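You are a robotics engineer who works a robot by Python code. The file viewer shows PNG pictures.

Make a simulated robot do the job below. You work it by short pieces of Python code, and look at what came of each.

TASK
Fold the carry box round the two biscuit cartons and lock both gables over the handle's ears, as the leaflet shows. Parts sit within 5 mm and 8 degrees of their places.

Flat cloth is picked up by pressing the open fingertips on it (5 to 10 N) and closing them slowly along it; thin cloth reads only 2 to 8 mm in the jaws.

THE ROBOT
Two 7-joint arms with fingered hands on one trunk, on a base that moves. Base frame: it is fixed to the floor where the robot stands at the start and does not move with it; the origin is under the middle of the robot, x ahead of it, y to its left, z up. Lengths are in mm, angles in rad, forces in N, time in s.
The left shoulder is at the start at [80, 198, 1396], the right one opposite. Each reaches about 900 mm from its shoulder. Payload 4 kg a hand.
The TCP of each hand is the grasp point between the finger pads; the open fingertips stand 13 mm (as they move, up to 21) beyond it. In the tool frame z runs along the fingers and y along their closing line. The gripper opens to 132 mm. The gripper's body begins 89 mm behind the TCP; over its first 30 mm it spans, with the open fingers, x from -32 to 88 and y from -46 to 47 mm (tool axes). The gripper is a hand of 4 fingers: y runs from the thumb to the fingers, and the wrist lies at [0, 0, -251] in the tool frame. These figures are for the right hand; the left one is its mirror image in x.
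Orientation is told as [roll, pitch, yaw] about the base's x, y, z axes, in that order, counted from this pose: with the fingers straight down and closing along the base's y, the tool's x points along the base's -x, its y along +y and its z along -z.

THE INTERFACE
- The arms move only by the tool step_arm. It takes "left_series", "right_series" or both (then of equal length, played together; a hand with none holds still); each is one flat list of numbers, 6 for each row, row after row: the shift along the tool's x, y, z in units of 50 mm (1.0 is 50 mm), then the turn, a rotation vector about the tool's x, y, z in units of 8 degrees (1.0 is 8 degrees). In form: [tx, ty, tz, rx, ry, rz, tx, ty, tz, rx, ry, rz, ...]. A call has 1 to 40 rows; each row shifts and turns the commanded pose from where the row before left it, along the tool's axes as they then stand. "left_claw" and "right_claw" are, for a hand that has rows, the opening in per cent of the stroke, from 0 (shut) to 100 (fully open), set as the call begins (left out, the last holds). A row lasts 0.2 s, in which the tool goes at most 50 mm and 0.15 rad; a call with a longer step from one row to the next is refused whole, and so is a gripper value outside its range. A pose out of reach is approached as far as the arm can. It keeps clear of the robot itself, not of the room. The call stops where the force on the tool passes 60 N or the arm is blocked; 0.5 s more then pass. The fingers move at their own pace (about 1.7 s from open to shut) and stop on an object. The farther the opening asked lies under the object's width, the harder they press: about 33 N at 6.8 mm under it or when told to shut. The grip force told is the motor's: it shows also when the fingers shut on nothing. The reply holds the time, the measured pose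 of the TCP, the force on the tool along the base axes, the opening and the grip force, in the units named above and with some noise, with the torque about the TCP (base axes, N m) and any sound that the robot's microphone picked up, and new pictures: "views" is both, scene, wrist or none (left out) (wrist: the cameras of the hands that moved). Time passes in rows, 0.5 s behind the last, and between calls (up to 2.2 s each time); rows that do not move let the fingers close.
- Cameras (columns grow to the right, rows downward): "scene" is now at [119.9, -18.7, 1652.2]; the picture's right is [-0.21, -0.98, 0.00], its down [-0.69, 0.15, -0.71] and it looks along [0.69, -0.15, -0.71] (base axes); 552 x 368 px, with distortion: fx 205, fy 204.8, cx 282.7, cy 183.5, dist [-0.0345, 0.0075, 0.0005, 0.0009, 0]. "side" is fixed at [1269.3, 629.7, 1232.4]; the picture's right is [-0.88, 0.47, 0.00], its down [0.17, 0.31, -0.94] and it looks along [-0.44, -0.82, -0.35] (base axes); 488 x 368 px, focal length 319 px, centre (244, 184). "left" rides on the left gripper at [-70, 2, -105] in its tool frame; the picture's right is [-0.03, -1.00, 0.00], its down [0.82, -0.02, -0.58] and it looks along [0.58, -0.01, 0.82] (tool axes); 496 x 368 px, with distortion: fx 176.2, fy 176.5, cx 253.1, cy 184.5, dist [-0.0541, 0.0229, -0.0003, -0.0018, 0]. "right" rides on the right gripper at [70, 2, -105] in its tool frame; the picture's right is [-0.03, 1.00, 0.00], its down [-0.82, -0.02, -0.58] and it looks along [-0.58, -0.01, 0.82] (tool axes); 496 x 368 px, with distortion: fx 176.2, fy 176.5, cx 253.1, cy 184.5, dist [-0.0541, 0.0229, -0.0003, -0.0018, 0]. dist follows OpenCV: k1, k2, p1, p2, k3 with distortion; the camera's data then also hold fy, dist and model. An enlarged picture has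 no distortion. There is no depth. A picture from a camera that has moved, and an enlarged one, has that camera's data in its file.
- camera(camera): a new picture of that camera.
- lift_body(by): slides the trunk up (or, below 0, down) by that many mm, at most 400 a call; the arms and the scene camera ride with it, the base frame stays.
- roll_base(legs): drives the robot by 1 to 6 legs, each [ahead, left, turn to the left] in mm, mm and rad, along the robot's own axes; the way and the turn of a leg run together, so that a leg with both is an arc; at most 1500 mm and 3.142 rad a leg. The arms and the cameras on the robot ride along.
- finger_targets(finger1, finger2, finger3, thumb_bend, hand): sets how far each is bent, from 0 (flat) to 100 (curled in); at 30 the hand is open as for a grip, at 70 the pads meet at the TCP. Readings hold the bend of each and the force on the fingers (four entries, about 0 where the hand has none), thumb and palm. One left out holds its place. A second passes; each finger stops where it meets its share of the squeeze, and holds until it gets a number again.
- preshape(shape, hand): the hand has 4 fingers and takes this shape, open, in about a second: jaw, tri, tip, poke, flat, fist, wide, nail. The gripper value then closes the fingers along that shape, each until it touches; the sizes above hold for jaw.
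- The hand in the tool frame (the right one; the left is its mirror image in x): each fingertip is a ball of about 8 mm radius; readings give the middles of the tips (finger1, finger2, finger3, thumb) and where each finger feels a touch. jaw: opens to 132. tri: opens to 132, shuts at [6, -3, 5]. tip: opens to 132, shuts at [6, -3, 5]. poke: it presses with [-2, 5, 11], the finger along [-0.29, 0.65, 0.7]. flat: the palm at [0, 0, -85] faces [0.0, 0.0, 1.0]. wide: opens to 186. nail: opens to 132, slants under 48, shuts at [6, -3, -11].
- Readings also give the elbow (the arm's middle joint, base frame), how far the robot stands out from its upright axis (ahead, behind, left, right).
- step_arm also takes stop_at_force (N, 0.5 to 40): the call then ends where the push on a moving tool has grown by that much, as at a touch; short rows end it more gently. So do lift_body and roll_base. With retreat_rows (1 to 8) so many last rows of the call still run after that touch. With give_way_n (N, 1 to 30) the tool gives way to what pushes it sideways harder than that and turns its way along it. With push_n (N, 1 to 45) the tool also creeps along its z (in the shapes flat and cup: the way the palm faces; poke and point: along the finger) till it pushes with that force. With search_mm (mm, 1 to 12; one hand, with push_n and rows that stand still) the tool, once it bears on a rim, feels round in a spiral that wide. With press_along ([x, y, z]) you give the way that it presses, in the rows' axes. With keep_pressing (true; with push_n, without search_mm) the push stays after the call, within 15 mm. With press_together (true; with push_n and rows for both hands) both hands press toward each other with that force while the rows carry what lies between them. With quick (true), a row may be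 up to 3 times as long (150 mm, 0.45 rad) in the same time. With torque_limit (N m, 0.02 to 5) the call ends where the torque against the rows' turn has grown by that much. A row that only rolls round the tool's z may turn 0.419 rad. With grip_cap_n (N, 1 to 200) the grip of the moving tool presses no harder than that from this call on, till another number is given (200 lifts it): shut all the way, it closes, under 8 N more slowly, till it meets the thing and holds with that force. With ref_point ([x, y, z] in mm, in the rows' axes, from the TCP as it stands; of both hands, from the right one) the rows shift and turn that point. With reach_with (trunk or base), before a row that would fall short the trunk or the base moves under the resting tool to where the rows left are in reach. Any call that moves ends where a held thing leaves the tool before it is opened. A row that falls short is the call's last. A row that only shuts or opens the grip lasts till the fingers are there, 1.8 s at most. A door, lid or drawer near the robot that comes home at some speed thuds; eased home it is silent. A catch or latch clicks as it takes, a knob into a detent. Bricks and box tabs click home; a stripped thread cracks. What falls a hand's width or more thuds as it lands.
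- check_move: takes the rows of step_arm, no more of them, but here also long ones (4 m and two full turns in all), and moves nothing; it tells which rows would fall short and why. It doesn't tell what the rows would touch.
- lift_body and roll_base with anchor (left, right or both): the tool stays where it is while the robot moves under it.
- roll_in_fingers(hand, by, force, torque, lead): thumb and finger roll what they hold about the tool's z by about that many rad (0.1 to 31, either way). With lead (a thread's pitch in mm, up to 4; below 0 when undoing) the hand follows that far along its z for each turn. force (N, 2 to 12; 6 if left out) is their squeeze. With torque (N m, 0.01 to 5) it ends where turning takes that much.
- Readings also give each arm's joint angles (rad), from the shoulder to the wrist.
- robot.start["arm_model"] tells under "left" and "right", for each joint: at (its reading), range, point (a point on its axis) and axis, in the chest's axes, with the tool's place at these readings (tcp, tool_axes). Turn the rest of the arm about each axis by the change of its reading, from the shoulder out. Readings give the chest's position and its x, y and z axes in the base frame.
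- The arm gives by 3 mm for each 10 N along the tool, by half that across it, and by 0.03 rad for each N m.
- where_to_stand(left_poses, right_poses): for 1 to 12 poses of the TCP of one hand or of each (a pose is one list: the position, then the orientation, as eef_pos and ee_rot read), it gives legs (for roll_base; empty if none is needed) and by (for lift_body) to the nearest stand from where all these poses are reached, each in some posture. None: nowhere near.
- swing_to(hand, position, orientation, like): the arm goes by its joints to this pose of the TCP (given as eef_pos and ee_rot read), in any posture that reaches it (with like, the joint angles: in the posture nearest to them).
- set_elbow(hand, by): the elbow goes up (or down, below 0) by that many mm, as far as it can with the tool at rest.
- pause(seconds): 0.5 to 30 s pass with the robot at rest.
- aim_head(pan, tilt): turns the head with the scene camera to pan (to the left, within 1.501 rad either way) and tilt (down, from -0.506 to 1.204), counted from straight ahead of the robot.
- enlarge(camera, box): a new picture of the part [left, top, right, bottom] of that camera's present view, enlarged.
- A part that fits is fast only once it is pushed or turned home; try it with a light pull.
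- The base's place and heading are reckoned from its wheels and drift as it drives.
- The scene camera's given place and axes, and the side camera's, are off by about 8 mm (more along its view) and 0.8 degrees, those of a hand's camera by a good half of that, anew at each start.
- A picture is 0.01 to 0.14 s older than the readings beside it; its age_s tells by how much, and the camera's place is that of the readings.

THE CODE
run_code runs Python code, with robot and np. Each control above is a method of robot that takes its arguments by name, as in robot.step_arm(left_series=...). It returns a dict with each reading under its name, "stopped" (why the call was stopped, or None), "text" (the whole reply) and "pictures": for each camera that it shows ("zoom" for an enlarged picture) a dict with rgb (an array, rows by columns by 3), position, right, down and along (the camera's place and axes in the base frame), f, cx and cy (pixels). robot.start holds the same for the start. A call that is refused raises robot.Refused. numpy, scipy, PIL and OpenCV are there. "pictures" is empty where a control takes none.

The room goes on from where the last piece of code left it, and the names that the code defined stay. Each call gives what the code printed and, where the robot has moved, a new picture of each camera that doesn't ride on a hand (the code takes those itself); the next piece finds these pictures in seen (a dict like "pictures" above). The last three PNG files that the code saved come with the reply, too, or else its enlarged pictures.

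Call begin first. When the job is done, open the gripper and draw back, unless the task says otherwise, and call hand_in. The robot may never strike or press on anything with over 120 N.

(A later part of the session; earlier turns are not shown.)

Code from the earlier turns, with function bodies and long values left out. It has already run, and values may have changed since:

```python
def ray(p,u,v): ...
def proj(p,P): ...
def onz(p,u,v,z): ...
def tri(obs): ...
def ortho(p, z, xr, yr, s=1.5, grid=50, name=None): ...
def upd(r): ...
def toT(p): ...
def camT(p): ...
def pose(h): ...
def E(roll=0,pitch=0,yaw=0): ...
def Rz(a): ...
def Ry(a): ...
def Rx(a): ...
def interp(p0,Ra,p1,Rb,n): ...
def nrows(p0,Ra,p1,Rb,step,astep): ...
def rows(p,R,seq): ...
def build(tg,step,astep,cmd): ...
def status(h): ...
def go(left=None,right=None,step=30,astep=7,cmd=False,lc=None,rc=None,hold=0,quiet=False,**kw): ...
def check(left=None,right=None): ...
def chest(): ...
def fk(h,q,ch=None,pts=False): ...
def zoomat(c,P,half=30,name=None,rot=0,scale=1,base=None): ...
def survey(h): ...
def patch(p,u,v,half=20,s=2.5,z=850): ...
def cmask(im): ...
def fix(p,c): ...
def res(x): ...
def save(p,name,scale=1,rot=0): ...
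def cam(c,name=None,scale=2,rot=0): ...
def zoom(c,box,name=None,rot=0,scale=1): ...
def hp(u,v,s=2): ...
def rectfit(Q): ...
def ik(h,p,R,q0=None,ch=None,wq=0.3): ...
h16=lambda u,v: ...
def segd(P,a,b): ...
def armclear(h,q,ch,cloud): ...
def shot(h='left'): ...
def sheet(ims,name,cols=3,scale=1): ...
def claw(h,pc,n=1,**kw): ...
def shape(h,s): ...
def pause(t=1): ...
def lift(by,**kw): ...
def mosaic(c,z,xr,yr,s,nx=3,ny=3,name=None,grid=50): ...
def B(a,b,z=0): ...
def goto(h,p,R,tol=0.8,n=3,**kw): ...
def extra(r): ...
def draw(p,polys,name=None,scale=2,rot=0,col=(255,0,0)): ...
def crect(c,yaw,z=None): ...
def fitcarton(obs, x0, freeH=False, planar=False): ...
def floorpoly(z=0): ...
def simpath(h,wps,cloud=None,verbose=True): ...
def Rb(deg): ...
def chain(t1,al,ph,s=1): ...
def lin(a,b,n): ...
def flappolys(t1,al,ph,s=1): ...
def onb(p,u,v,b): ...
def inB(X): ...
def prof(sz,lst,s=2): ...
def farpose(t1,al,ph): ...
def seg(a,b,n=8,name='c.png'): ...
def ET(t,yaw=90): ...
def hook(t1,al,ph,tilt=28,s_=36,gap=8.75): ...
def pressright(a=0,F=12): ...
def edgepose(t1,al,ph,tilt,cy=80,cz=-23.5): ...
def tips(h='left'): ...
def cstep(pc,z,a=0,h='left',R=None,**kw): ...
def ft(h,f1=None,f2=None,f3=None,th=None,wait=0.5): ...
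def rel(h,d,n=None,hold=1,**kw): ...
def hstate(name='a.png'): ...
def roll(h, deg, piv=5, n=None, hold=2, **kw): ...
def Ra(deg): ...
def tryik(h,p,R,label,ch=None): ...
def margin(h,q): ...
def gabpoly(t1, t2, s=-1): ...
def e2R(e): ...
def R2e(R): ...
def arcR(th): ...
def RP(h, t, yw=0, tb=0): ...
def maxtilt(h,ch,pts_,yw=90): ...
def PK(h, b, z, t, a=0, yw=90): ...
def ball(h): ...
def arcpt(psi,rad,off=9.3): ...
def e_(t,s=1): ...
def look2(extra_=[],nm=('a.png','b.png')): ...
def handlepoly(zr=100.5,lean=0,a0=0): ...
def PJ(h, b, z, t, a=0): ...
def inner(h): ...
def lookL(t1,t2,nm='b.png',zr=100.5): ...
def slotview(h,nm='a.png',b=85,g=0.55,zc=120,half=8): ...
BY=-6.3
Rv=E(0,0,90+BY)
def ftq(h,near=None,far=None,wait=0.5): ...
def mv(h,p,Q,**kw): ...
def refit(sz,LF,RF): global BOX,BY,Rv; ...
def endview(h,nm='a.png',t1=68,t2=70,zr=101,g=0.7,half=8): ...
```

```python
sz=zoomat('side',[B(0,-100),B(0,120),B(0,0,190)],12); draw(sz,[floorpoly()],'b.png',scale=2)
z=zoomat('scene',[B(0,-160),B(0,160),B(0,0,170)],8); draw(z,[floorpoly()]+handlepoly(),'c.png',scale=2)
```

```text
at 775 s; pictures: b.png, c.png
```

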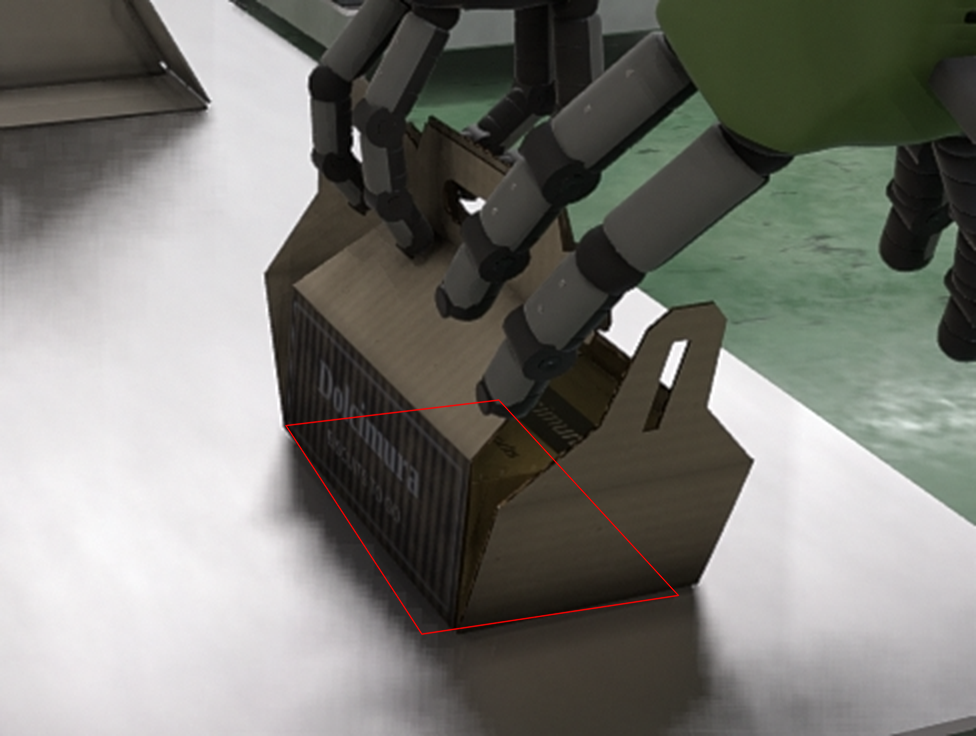

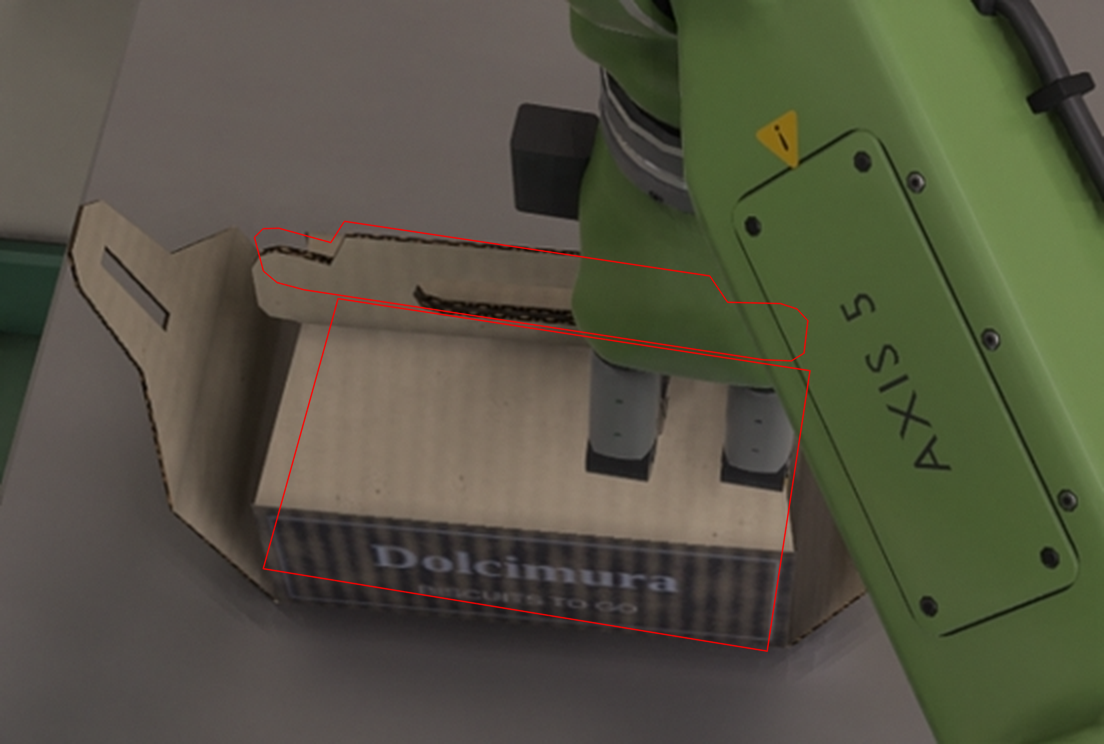

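```python
refit(sz,(457,629),(285,427))
print(inB(pose('right')[0]))
ftq('right',near=77,far=49)
mv('right',B(-21,-55,119),Rv,step=2,astep=1)
ftq('right',near=70); mv('right',B(-11,-55,121),Rv,step=2,astep=1); ftq('right',far=56)
ftq('right',near=63); mv('right',B(0,-55,121),Rv,step=2,astep=1); ftq('right',far=63)
pr,sz=look2()
```

```text
[38.3 84.8 -0.3] [ 53.  -83.4  -0.3]
[826.8 250.7 851.5] 0.96
[-20.87 -51.31 113.8 ]
[78.0, 77.0, 49.0, 50.0] [0.1, 0.1, 0.3, 0.0, 0.0, 0.0]
[[-16.5, -68.7, 118.9], [-15.2, -31.6, 115.9], [22.8, -35.7, 106.3], [22.6, -70.9, 105.6]]
  -> [-22.  -54.6 118.6] None
[70.0, 70.0, 49.0, 49.0] [0.7, 0.5, 0.3, 0.0, 0.1, 0.0]
[[-28.9, -72.9, 115.2], [-30.7, -36.3, 114.2], [20.8, -36.6, 113.1], [21.4, -72.2, 114.0]]
  STOP: stopped in row 7 (right hand): the held thing left the tool; the commanded pose is now the measured one
  STOP: stopped in row 2 (right hand): the held thing left the tool; the commanded pose is now the measured one
  STOP: stopped in row 2 (right hand): the held thing left the tool; the commanded pose is now the measured one
  -> [-12.3 -54.9 119.1] None
[71.0, 70.0, 56.0, 56.0] [0.5, 0.0, 0.2, 0.1, 0.3, 0.0]
[[-18.5, -73.1, 114.6], [-19.8, -36.9, 114.1], [19.8, -36.7, 113.7], [18.9, -72.7, 113.4]]
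[63.0, 63.0, 56.0, 56.0] [0.0, 0.2, 0.2, 0.1, 0.1, 0.0]
[[-32.4, -72.5, 114.3], [-32.0, -37.5, 114.0], [19.9, -36.7, 113.9], [19.0, -72.7, 113.6]]
  -> [  1.6 -54.3 123.3] None
[63.0, 63.0, 63.0, 63.0] [0.2, 0.0, 0.1, 0.0, 0.0, 0.1]
[[-18.5, -72.3, 119.2], [-18.3, -36.8, 118.4], [21.3, -36.3, 118.2], [22.4, -71.9, 119.1]]
at 793 s; pictures: scene, side, a.png, b.png
```

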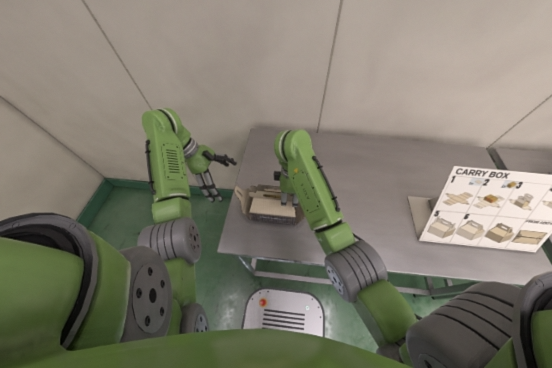

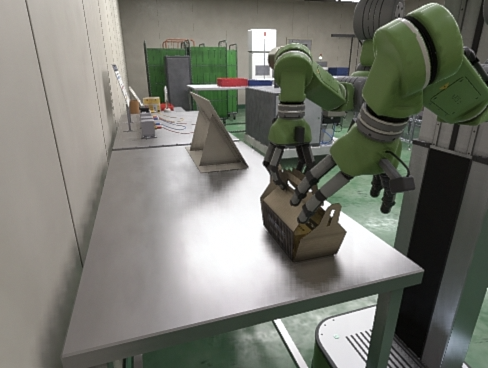

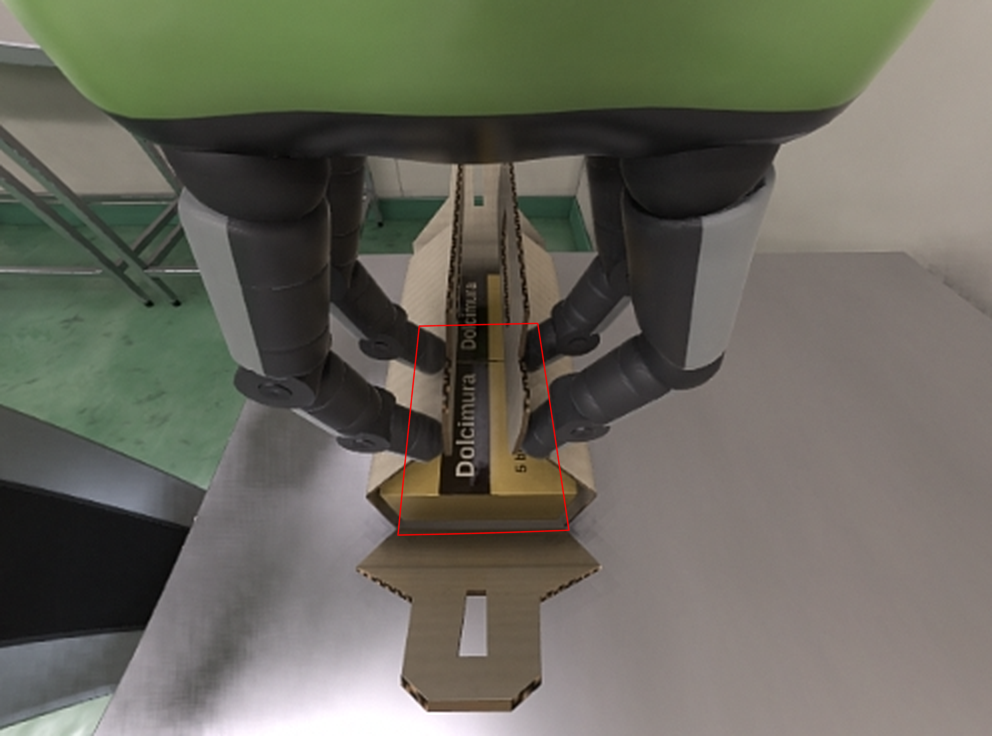

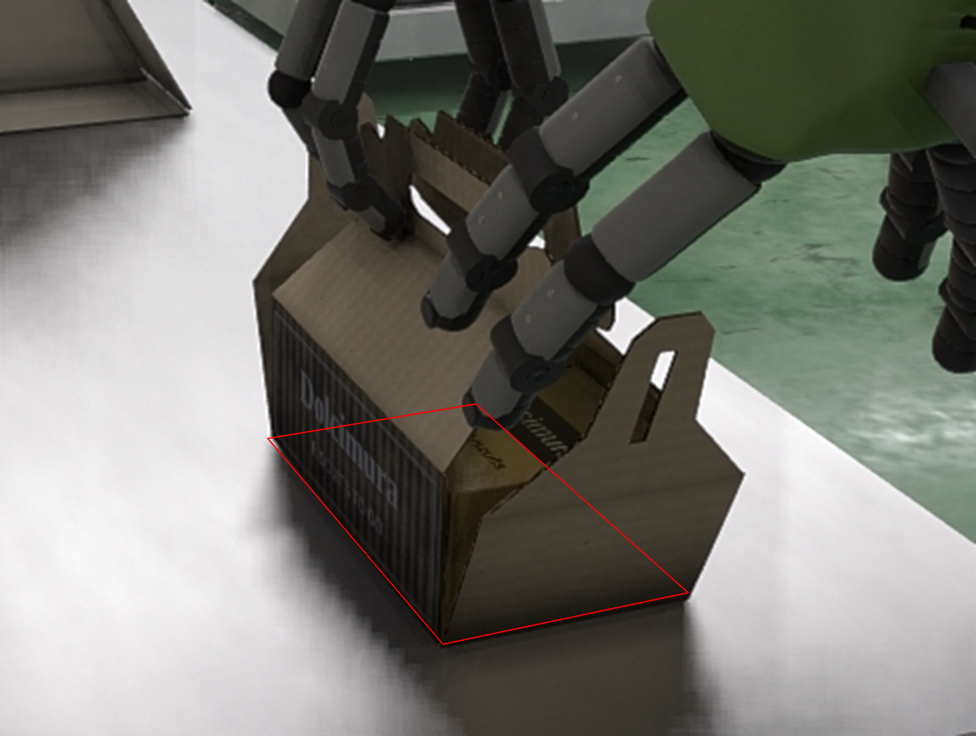

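```python
r=go(left=[(B(-2,170,168),RP('left',24,90))],step=10,hold=1)
r=rel('right',[-2,0,-4]); status('right')
ft('right',66.5,66.5,66.5,66.5)
r=rel('right',[0,0,-3]); status('right')
ft('right',69.5,69.5,69.5,69.5,wait=1)
zz=endview('left',t1=71,t2=73)
zr_=zoom('right',[140,10,380,320]); draw(zr_,handlepoly()+gabpoly(67,69),'b.png',scale=2.5,rot=180)
```

```text
left: p=[ 823.5  420.4 1020.8] rpy=[ 0.1 23.8 91. ] F=[-1.   0.5  0.5] w=133.5 g=0.0 ff=[0.1, 0.1, 0.0, 0.0, 0.0, 0.1] q=[ 0.38 -0.45  1.64  0.75  2.33  2.81 -1.44]
right: p=[825.9 195.1 971.3] rpy=[ 0.  -0.1 90.9] F=[ 0.4 -0.9  0.8] w=24.4 g=1.0 ff=[0.5, 0.0, 0.4, 0.0, 0.0, 0.0] q=[-0.53 -0.23  1.33  0.82  2.17  2.49 -0.46]
right: p=[825.8 195.1 971.2] rpy=[ 0.  -0.1 90.9] F=[-0.3 -0.7  0.4] w=14.7 g=1.4 ff=[0.1, 0.7, 0.0, 0.0, 0.4, 0.1] q=[-0.53 -0.23  1.33  0.82  2.17  2.49 -0.46]
[66.0, 66.0, 66.0, 66.0]
[[-16.2, -73.3, 114.8], [-15.2, -37.6, 113.3], [13.4, -36.3, 114.7], [13.1, -73.8, 114.2]]
  STOP: stopped in row 3 (right hand): the held thing left the tool; the commanded pose is now the measured one
right: p=[826.5 194.6 968.7] rpy=[ 0.  -0.1 90.9] F=[0.9 0.1 1.1] w=14.7 g=0.4 ff=[0.0, 0.8, 0.0, 0.0, 0.4, 0.0] q=[-0.52 -0.22  1.32  0.82  2.17  2.48 -0.46]
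right: p=[827.2 194.7 969.2] rpy=[ 0.   0.1 91. ] F=[-0.1  0.1  0.5] w=1.7 g=4.2 ff=[3.2, 1.7, 1.0, 0.0, 3.3, 0.0] q=[-0.52 -0.22  1.32  0.82  2.17  2.48 -0.46]
[69.0, 71.0, 68.0, 70.0]
[[-11.3, -73.1, 112.1], [-8.0, -37.5, 114.9], [9.4, -37.9, 111.4], [6.5, -74.6, 110.7]]
cam [  2.9 277.3 235.1]
at 801 s; pictures: scene, side, a.png, b.png
```

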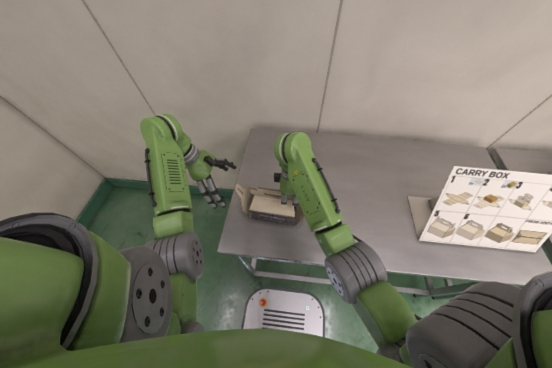

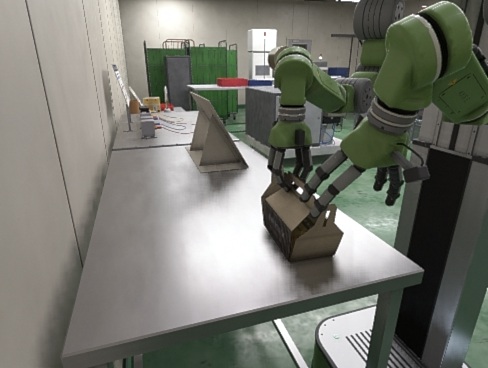

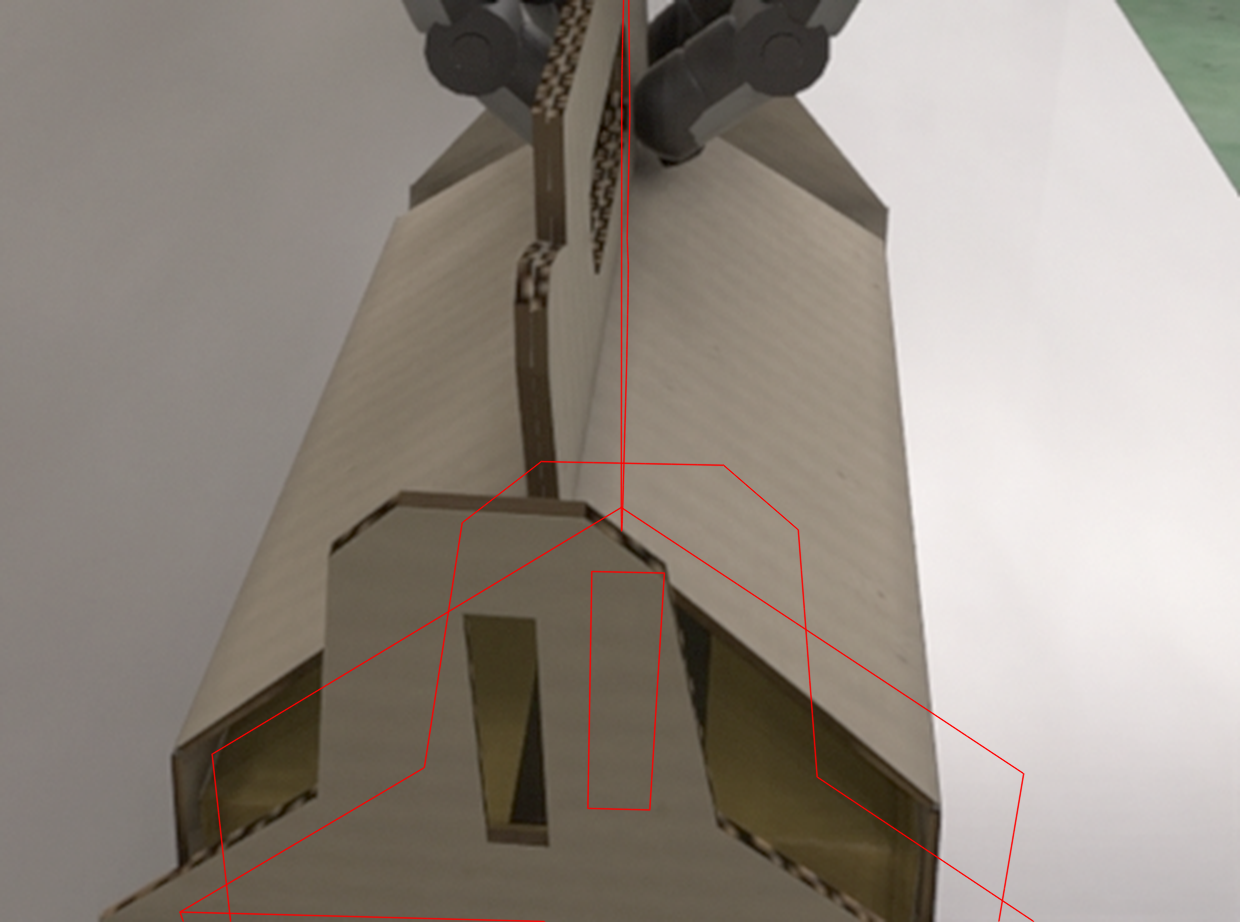

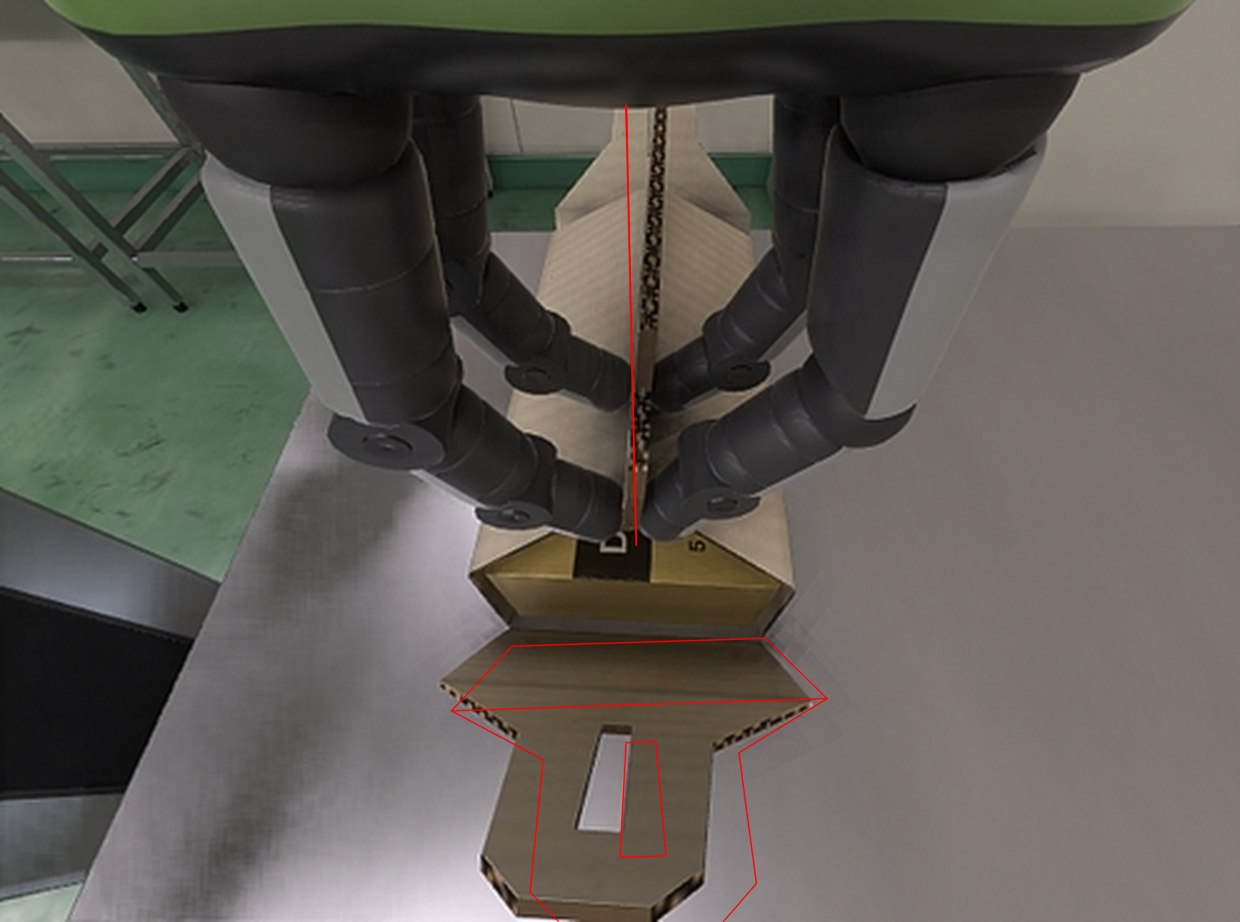

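```python
BOX=B(3.4,1.5); BY-=3.0; Rv=E(0,0,90+BY)
r=go(left=[(B(0,215,140),RP('left',35,90)),PJ('left',190,105,40)],step=12)
shape('left','jaw'); claw('left',15,n=9)
r=go(left=[PJ('left',160,95,40,a=-2),PJ('left',135,86,40,a=-2)],step=8,hold=1)
r=go(left=[PJ('left',120,86,40,a=-2),PJ('left',105,87,40,a=-2)],step=4,hold=1); print(inner('left'))
status('right'); tips('right')
zz=slotview('left')
zl_=lookL(85,87)
sz=zoomat('side',[B(0,-100),B(0,120),B(0,0,190)],12); draw(sz,[floorpoly()],'c.png',scale=2)
```

```text
left: p=[838.  457.  947.8] rpy=[ 0.1 40.  87.9] F=[-1.5  0.2 -1.3] w=133.5 g=0.1 ff=[0.1, 0.0, 0.1, 0.1, 0.1, 0.0] q=[ 0.56 -0.09  1.21  0.55  2.61  2.72 -1.59]
left: p=[835.2 406.5 928.5] rpy=[ 0.1 39.9 87.9] F=[ 0.1 -0.4  0.2] w=19.9 g=0.1 ff=[0.0, 0.1, 0.0, 0.0, 0.0, 0.0] q=[ 0.46 -0.21  1.15  0.76  2.72  2.62 -1.4 ]
left: p=[831.5 372.6 931.8] rpy=[-0.  39.9 87.9] F=[ 0.2 -0.3  0.1] w=19.9 g=0.0 ff=[0.1, 0.2, 0.1, 0.1, 0.0, 0.0] q=[ 0.4  -0.28  1.14  0.86  2.78  2.58 -1.29]
[ -2.65 103.07  88.07]
right: p=[827.4 194.9 969.2] rpy=[ 0.  -0.1 90.9] F=[-0.2  0.2  0.5] w=2.6 g=2.9 ff=[2.6, 0.0, 0.8, 0.1, 2.3, 0.0] q=[-0.52 -0.22  1.32  0.82  2.17  2.48 -0.46]
[[-12.1, -76.1, 113.9], [-10.8, -39.8, 112.0], [8.2, -38.7, 113.1], [5.8, -75.9, 112.0]]
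cam [ -0.7 242.6 115.7] px/mm 13.76
camL [ -0.7 242.6 115.7]
at 812 s; pictures: scene, side, a.png, b.png, c.png
```

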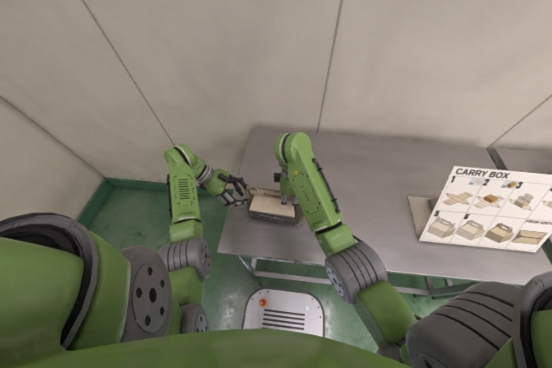

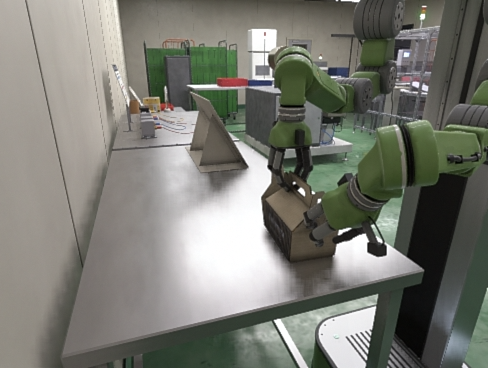

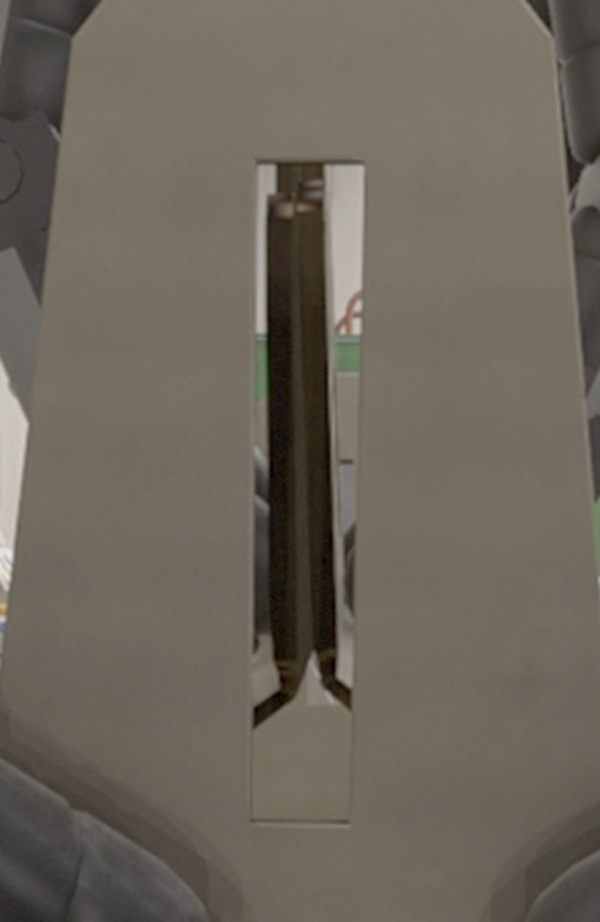

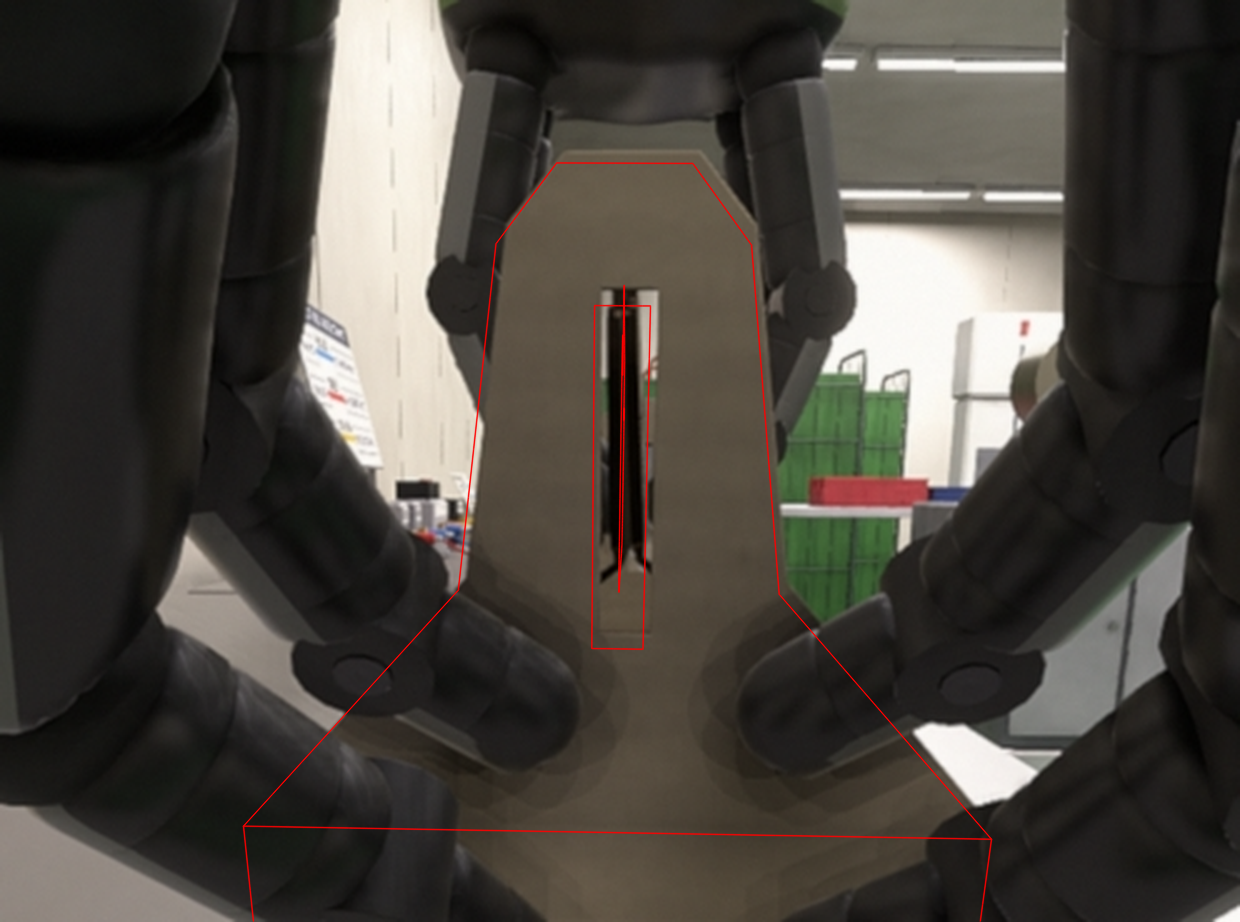

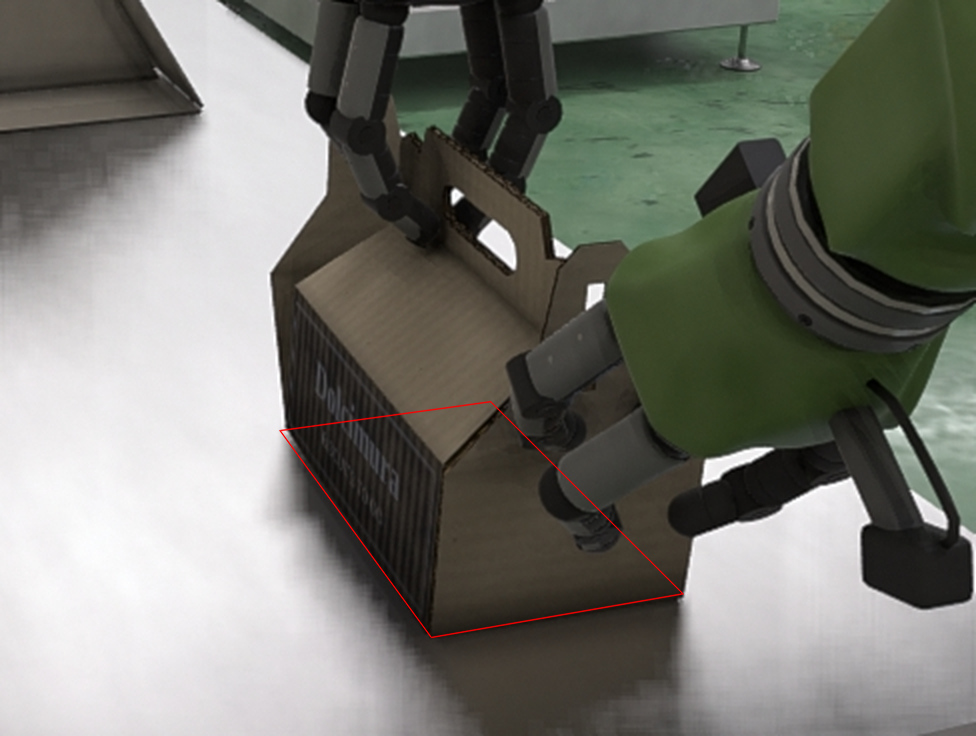

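```python
r=rel('right',[0,0,-1.5]); status('right')
r=rel('left',[2,-4,0],n=4,stop_at_force=4); status('left'); print(inner('left'))
zz=slotview('left','a.png')
r=rel('left',[0,-5,0],n=5,stop_at_force=4); status('left'); status('right'); print(inner('left'))
zz=slotview('left','b.png')
z=zoomat('scene',[B(0,20),B(0,130),B(0,60,160)],8); draw(z,handlepoly(),'c.png',scale=2)
```

```text
right: p=[827.9 194.4 966.6] rpy=[ 0.  -0.1 90.9] F=[-0.4 -0.9  0.3] w=2.2 g=2.6 ff=[2.5, 0.1, 0.6, 0.0, 1.6, 0.0] q=[-0.52 -0.22  1.32  0.83  2.18  2.48 -0.45]
left: p=[832.8 368.1 931.9] rpy=[-0.  39.9 87.9] F=[ 0.1 -0.1  0.8] w=20.2 g=0.1 ff=[0.0, 0.2, 0.1, 0.0, 0.0, 0.1] q=[ 0.39 -0.27  1.13  0.87  2.79  2.57 -1.27]
[-2.02 98.48 88.05]
cam [  0.8 239.  114.2] px/mm 13.79
left: p=[832.9 366.7 931.1] rpy=[-0.1 40.  87.8] F=[ 0.6  2.5 -0.6] w=20.1 g=0.0 ff=[0.1, 2.3, 0.1, 0.0, 0.1, 0.0] q=[ 0.38 -0.28  1.13  0.88  2.79  2.56 -1.26]
right: p=[828.  193.9 966.3] rpy=[ 0.   0.1 90.9] F=[ 0.6 -1.2  1.1] w=1.7 g=2.7 ff=[2.3, 0.0, 0.6, 0.1, 2.0, 0.0] q=[-0.52 -0.22  1.32  0.83  2.17  2.48 -0.46]
[-1.85 97.1  87.27]
cam [  3.1 235.6 114.5] px/mm 13.84
at 815 s; pictures: scene, side, a.png, b.png, c.png
```

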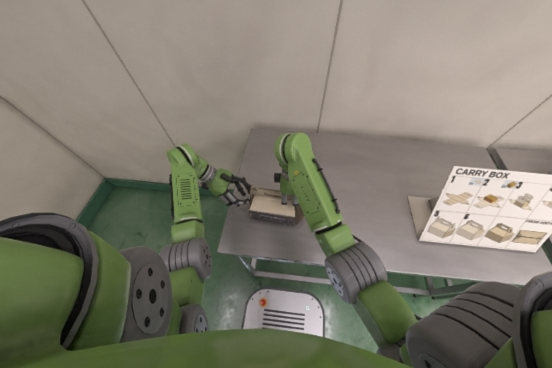

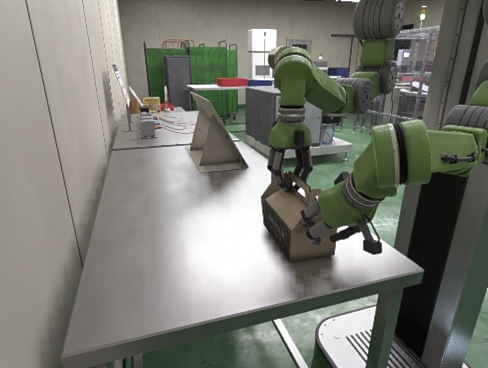

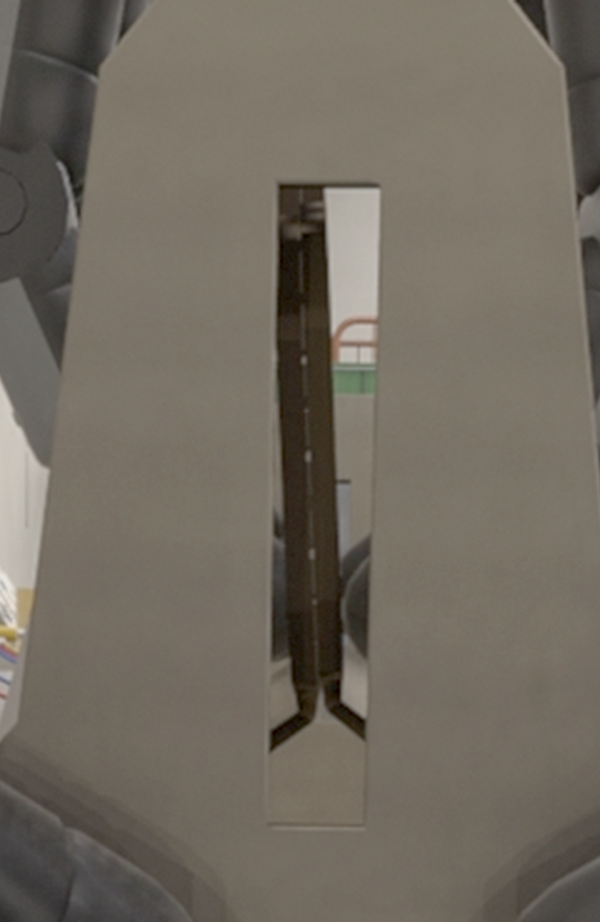

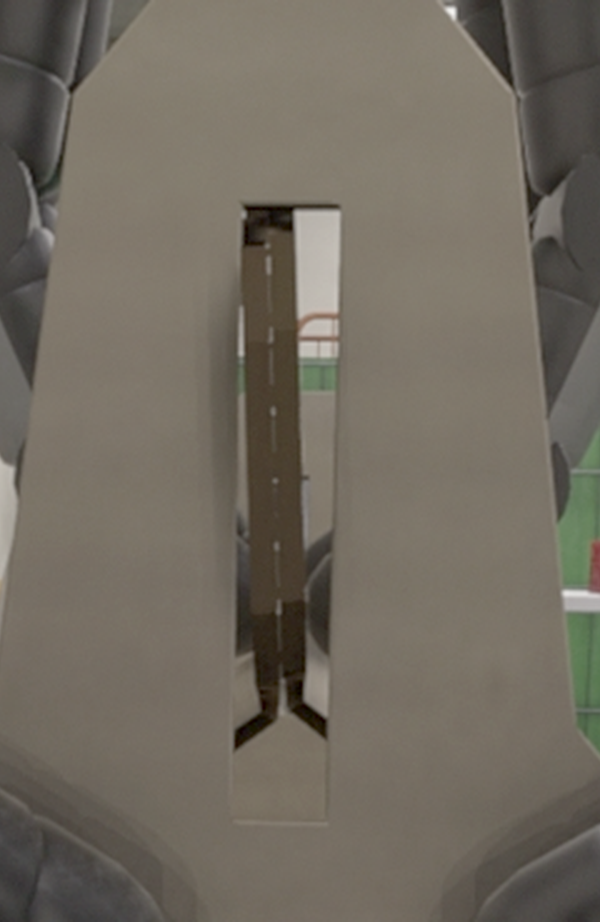

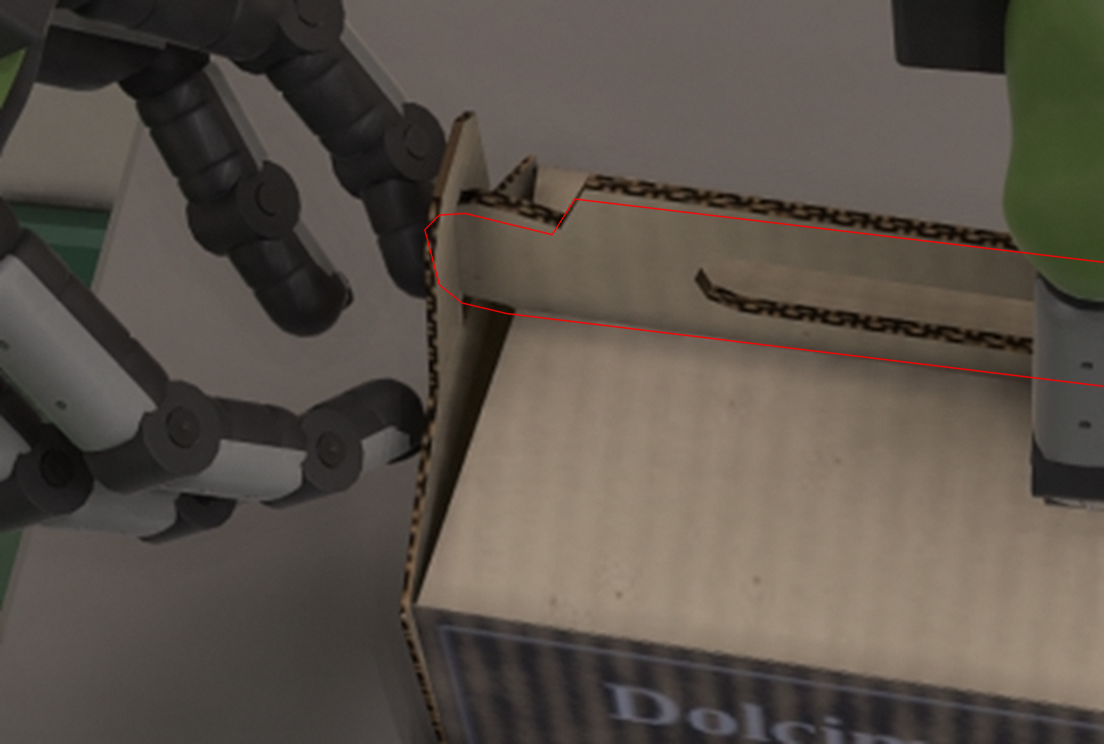

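```python
r=rel('left',[0,0.5,6],n=4); status('left')
claw('left',9,n=4); status('left')
r=rel('left',[1,-3.5,22],n=11,stop_at_force=4); status('left'); status('right'); print(inner('left'))
zz=slotview('left','b.png',b=78,half=12)
z=zoomat('scene',[B(0,20),B(0,130),B(0,60,160)],8); draw(z,handlepoly(),'c.png',scale=2)
```

```text
left: p=[832.8 365.3 937.7] rpy=[-0.1 39.9 87.9] F=[ 0.7  1.4 -0.1] w=20.4 g=0.0 ff=[0.1, 1.0, 0.0, 0.0, 0.0, 0.1] q=[ 0.38 -0.28  1.15  0.88  2.78  2.58 -1.26]
left: p=[833.  365.4 937.8] rpy=[-0.1 39.9 87.9] F=[0.8 1.3 0.4] w=12.0 g=0.1 ff=[0.0, 0.6, 0.1, 0.1, 0.0, 0.0] q=[ 0.38 -0.28  1.15  0.88  2.78  2.58 -1.26]
left: p=[834.  362.9 958.9] rpy=[-0.  39.9 87.7] F=[-0.1  0.3  1.3] w=11.9 g=0.0 ff=[0.0, 0.7, 0.1, 0.1, 0.0, 0.1] q=[ 0.37 -0.3   1.22  0.88  2.74  2.66 -1.29]
right: p=[826.6 194.3 967.2] rpy=[ 0.   0.1 90.9] F=[-1.3 -1.6  3.9] w=1.2 g=4.9 ff=[6.7, 0.0, 0.4, 0.1, 2.9, 0.0] q=[-0.52 -0.22  1.32  0.82  2.17  2.48 -0.46]
[ -0.6   93.64 114.35]
cam [  2.1 231.8 143. ] px/mm 13.12
at 821 s; pictures: scene, side, b.png, c.png
```

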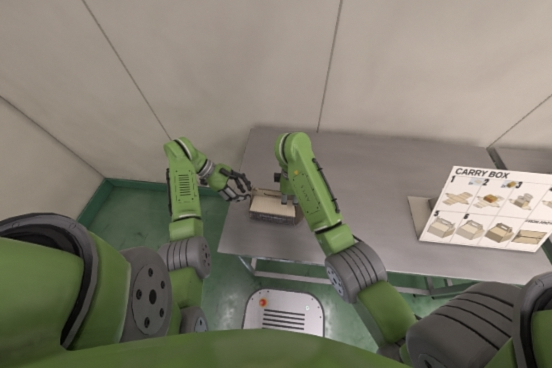

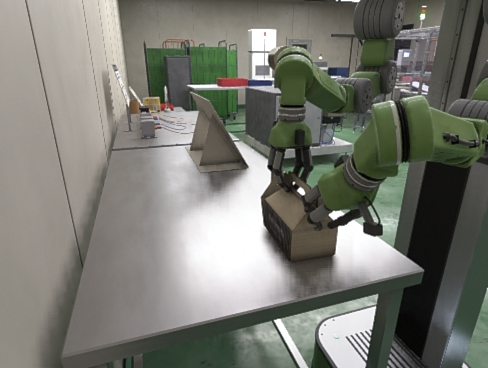

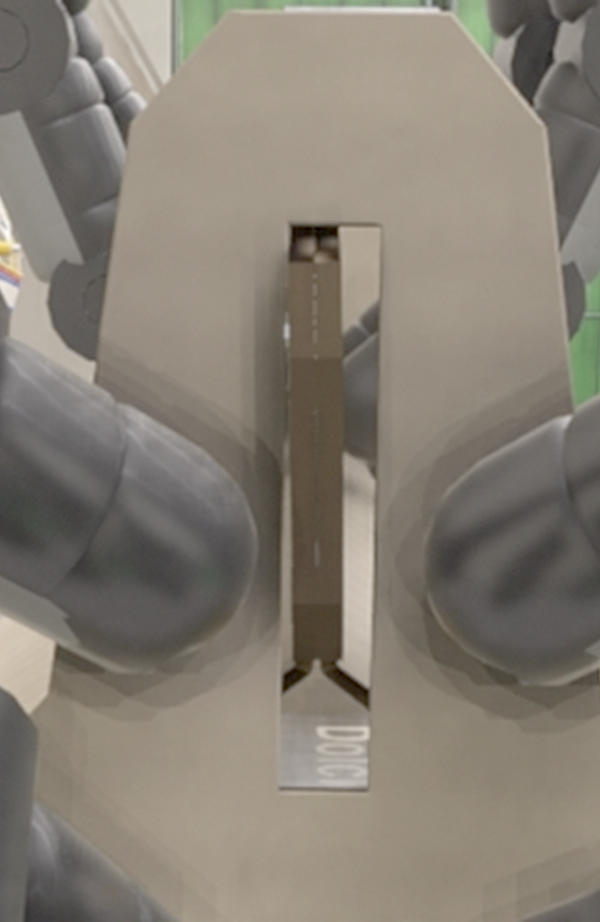

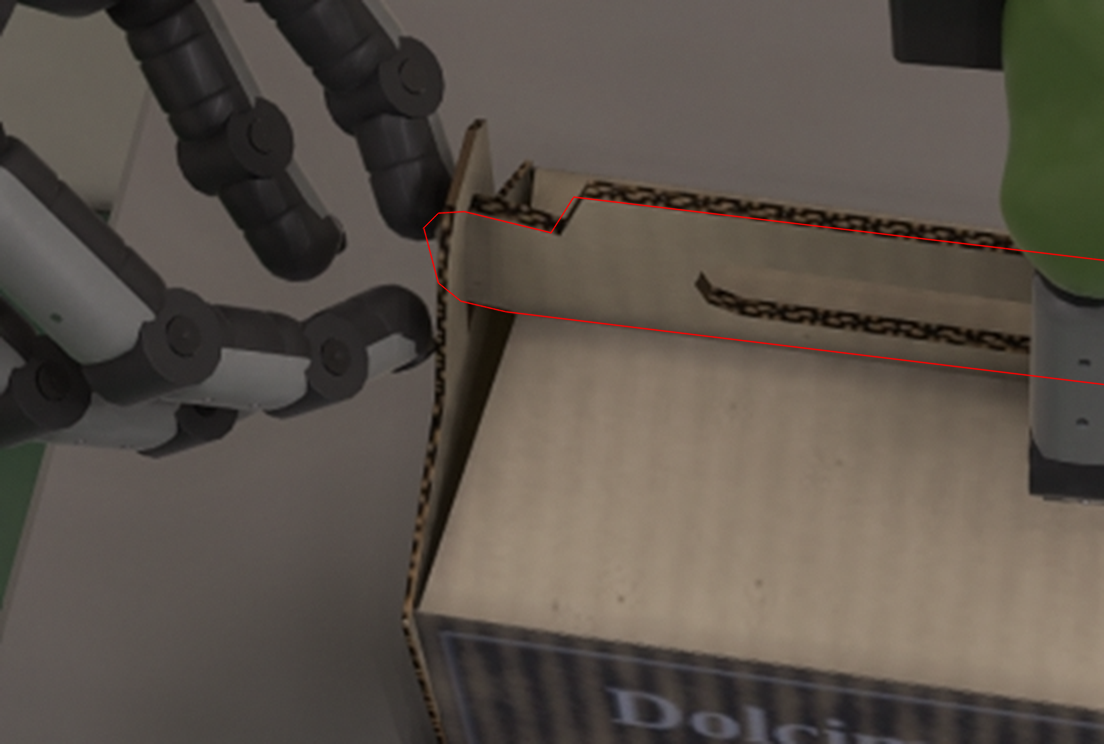

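```python
for i in range(2):
    r=rel('left',[0,-3.5,0],n=4,stop_at_force=4); status('left'); print(inner('left'), [l for l in r['text'].split('\n') if 'sound' in l.lower() or 'click' in l.lower()])
status('right')
zz=slotview('left','b.png',b=72,half=12)
z=zoomat('scene',[B(0,20),B(0,130),B(0,60,160)],8); draw(z,handlepoly(),'c.png',scale=2)
```

```text
left: p=[832.8 357.7 960.4] rpy=[-0.  40.  87.8] F=[-0.8  1.4  0.3] w=12.1 g=0.0 ff=[0.0, 0.4, 0.4, 0.1, 0.1, 0.1] q=[ 0.36 -0.3   1.21  0.89  2.74  2.65 -1.27]
[ -1.48  88.44 116.47] []
  >> heard: click, click
left: p=[833.7 352.9 960.6] rpy=[-0.  40.  87.8] F=[0.6 0.2 0.4] w=12.3 g=0.1 ff=[0.0, 0.4, 0.4, 0.0, 0.0, 0.1] q=[ 0.35 -0.31  1.2   0.9   2.75  2.64 -1.25]
[ -0.39  83.84 116.65] ['heard: click, click']
right: p=[826.9 194.4 966.9] rpy=[ 0.1 -0.1 90.8] F=[-1.8 -0.6  2.6] w=1.2 g=5.0 ff=[6.0, 0.1, 0.5, 0.1, 3.1, 0.0] q=[-0.52 -0.22  1.32  0.82  2.17  2.48 -0.46]
cam [  3.6 224.5 142.7] px/mm 13.1
at 824 s; pictures: scene, side, b.png, c.png
```

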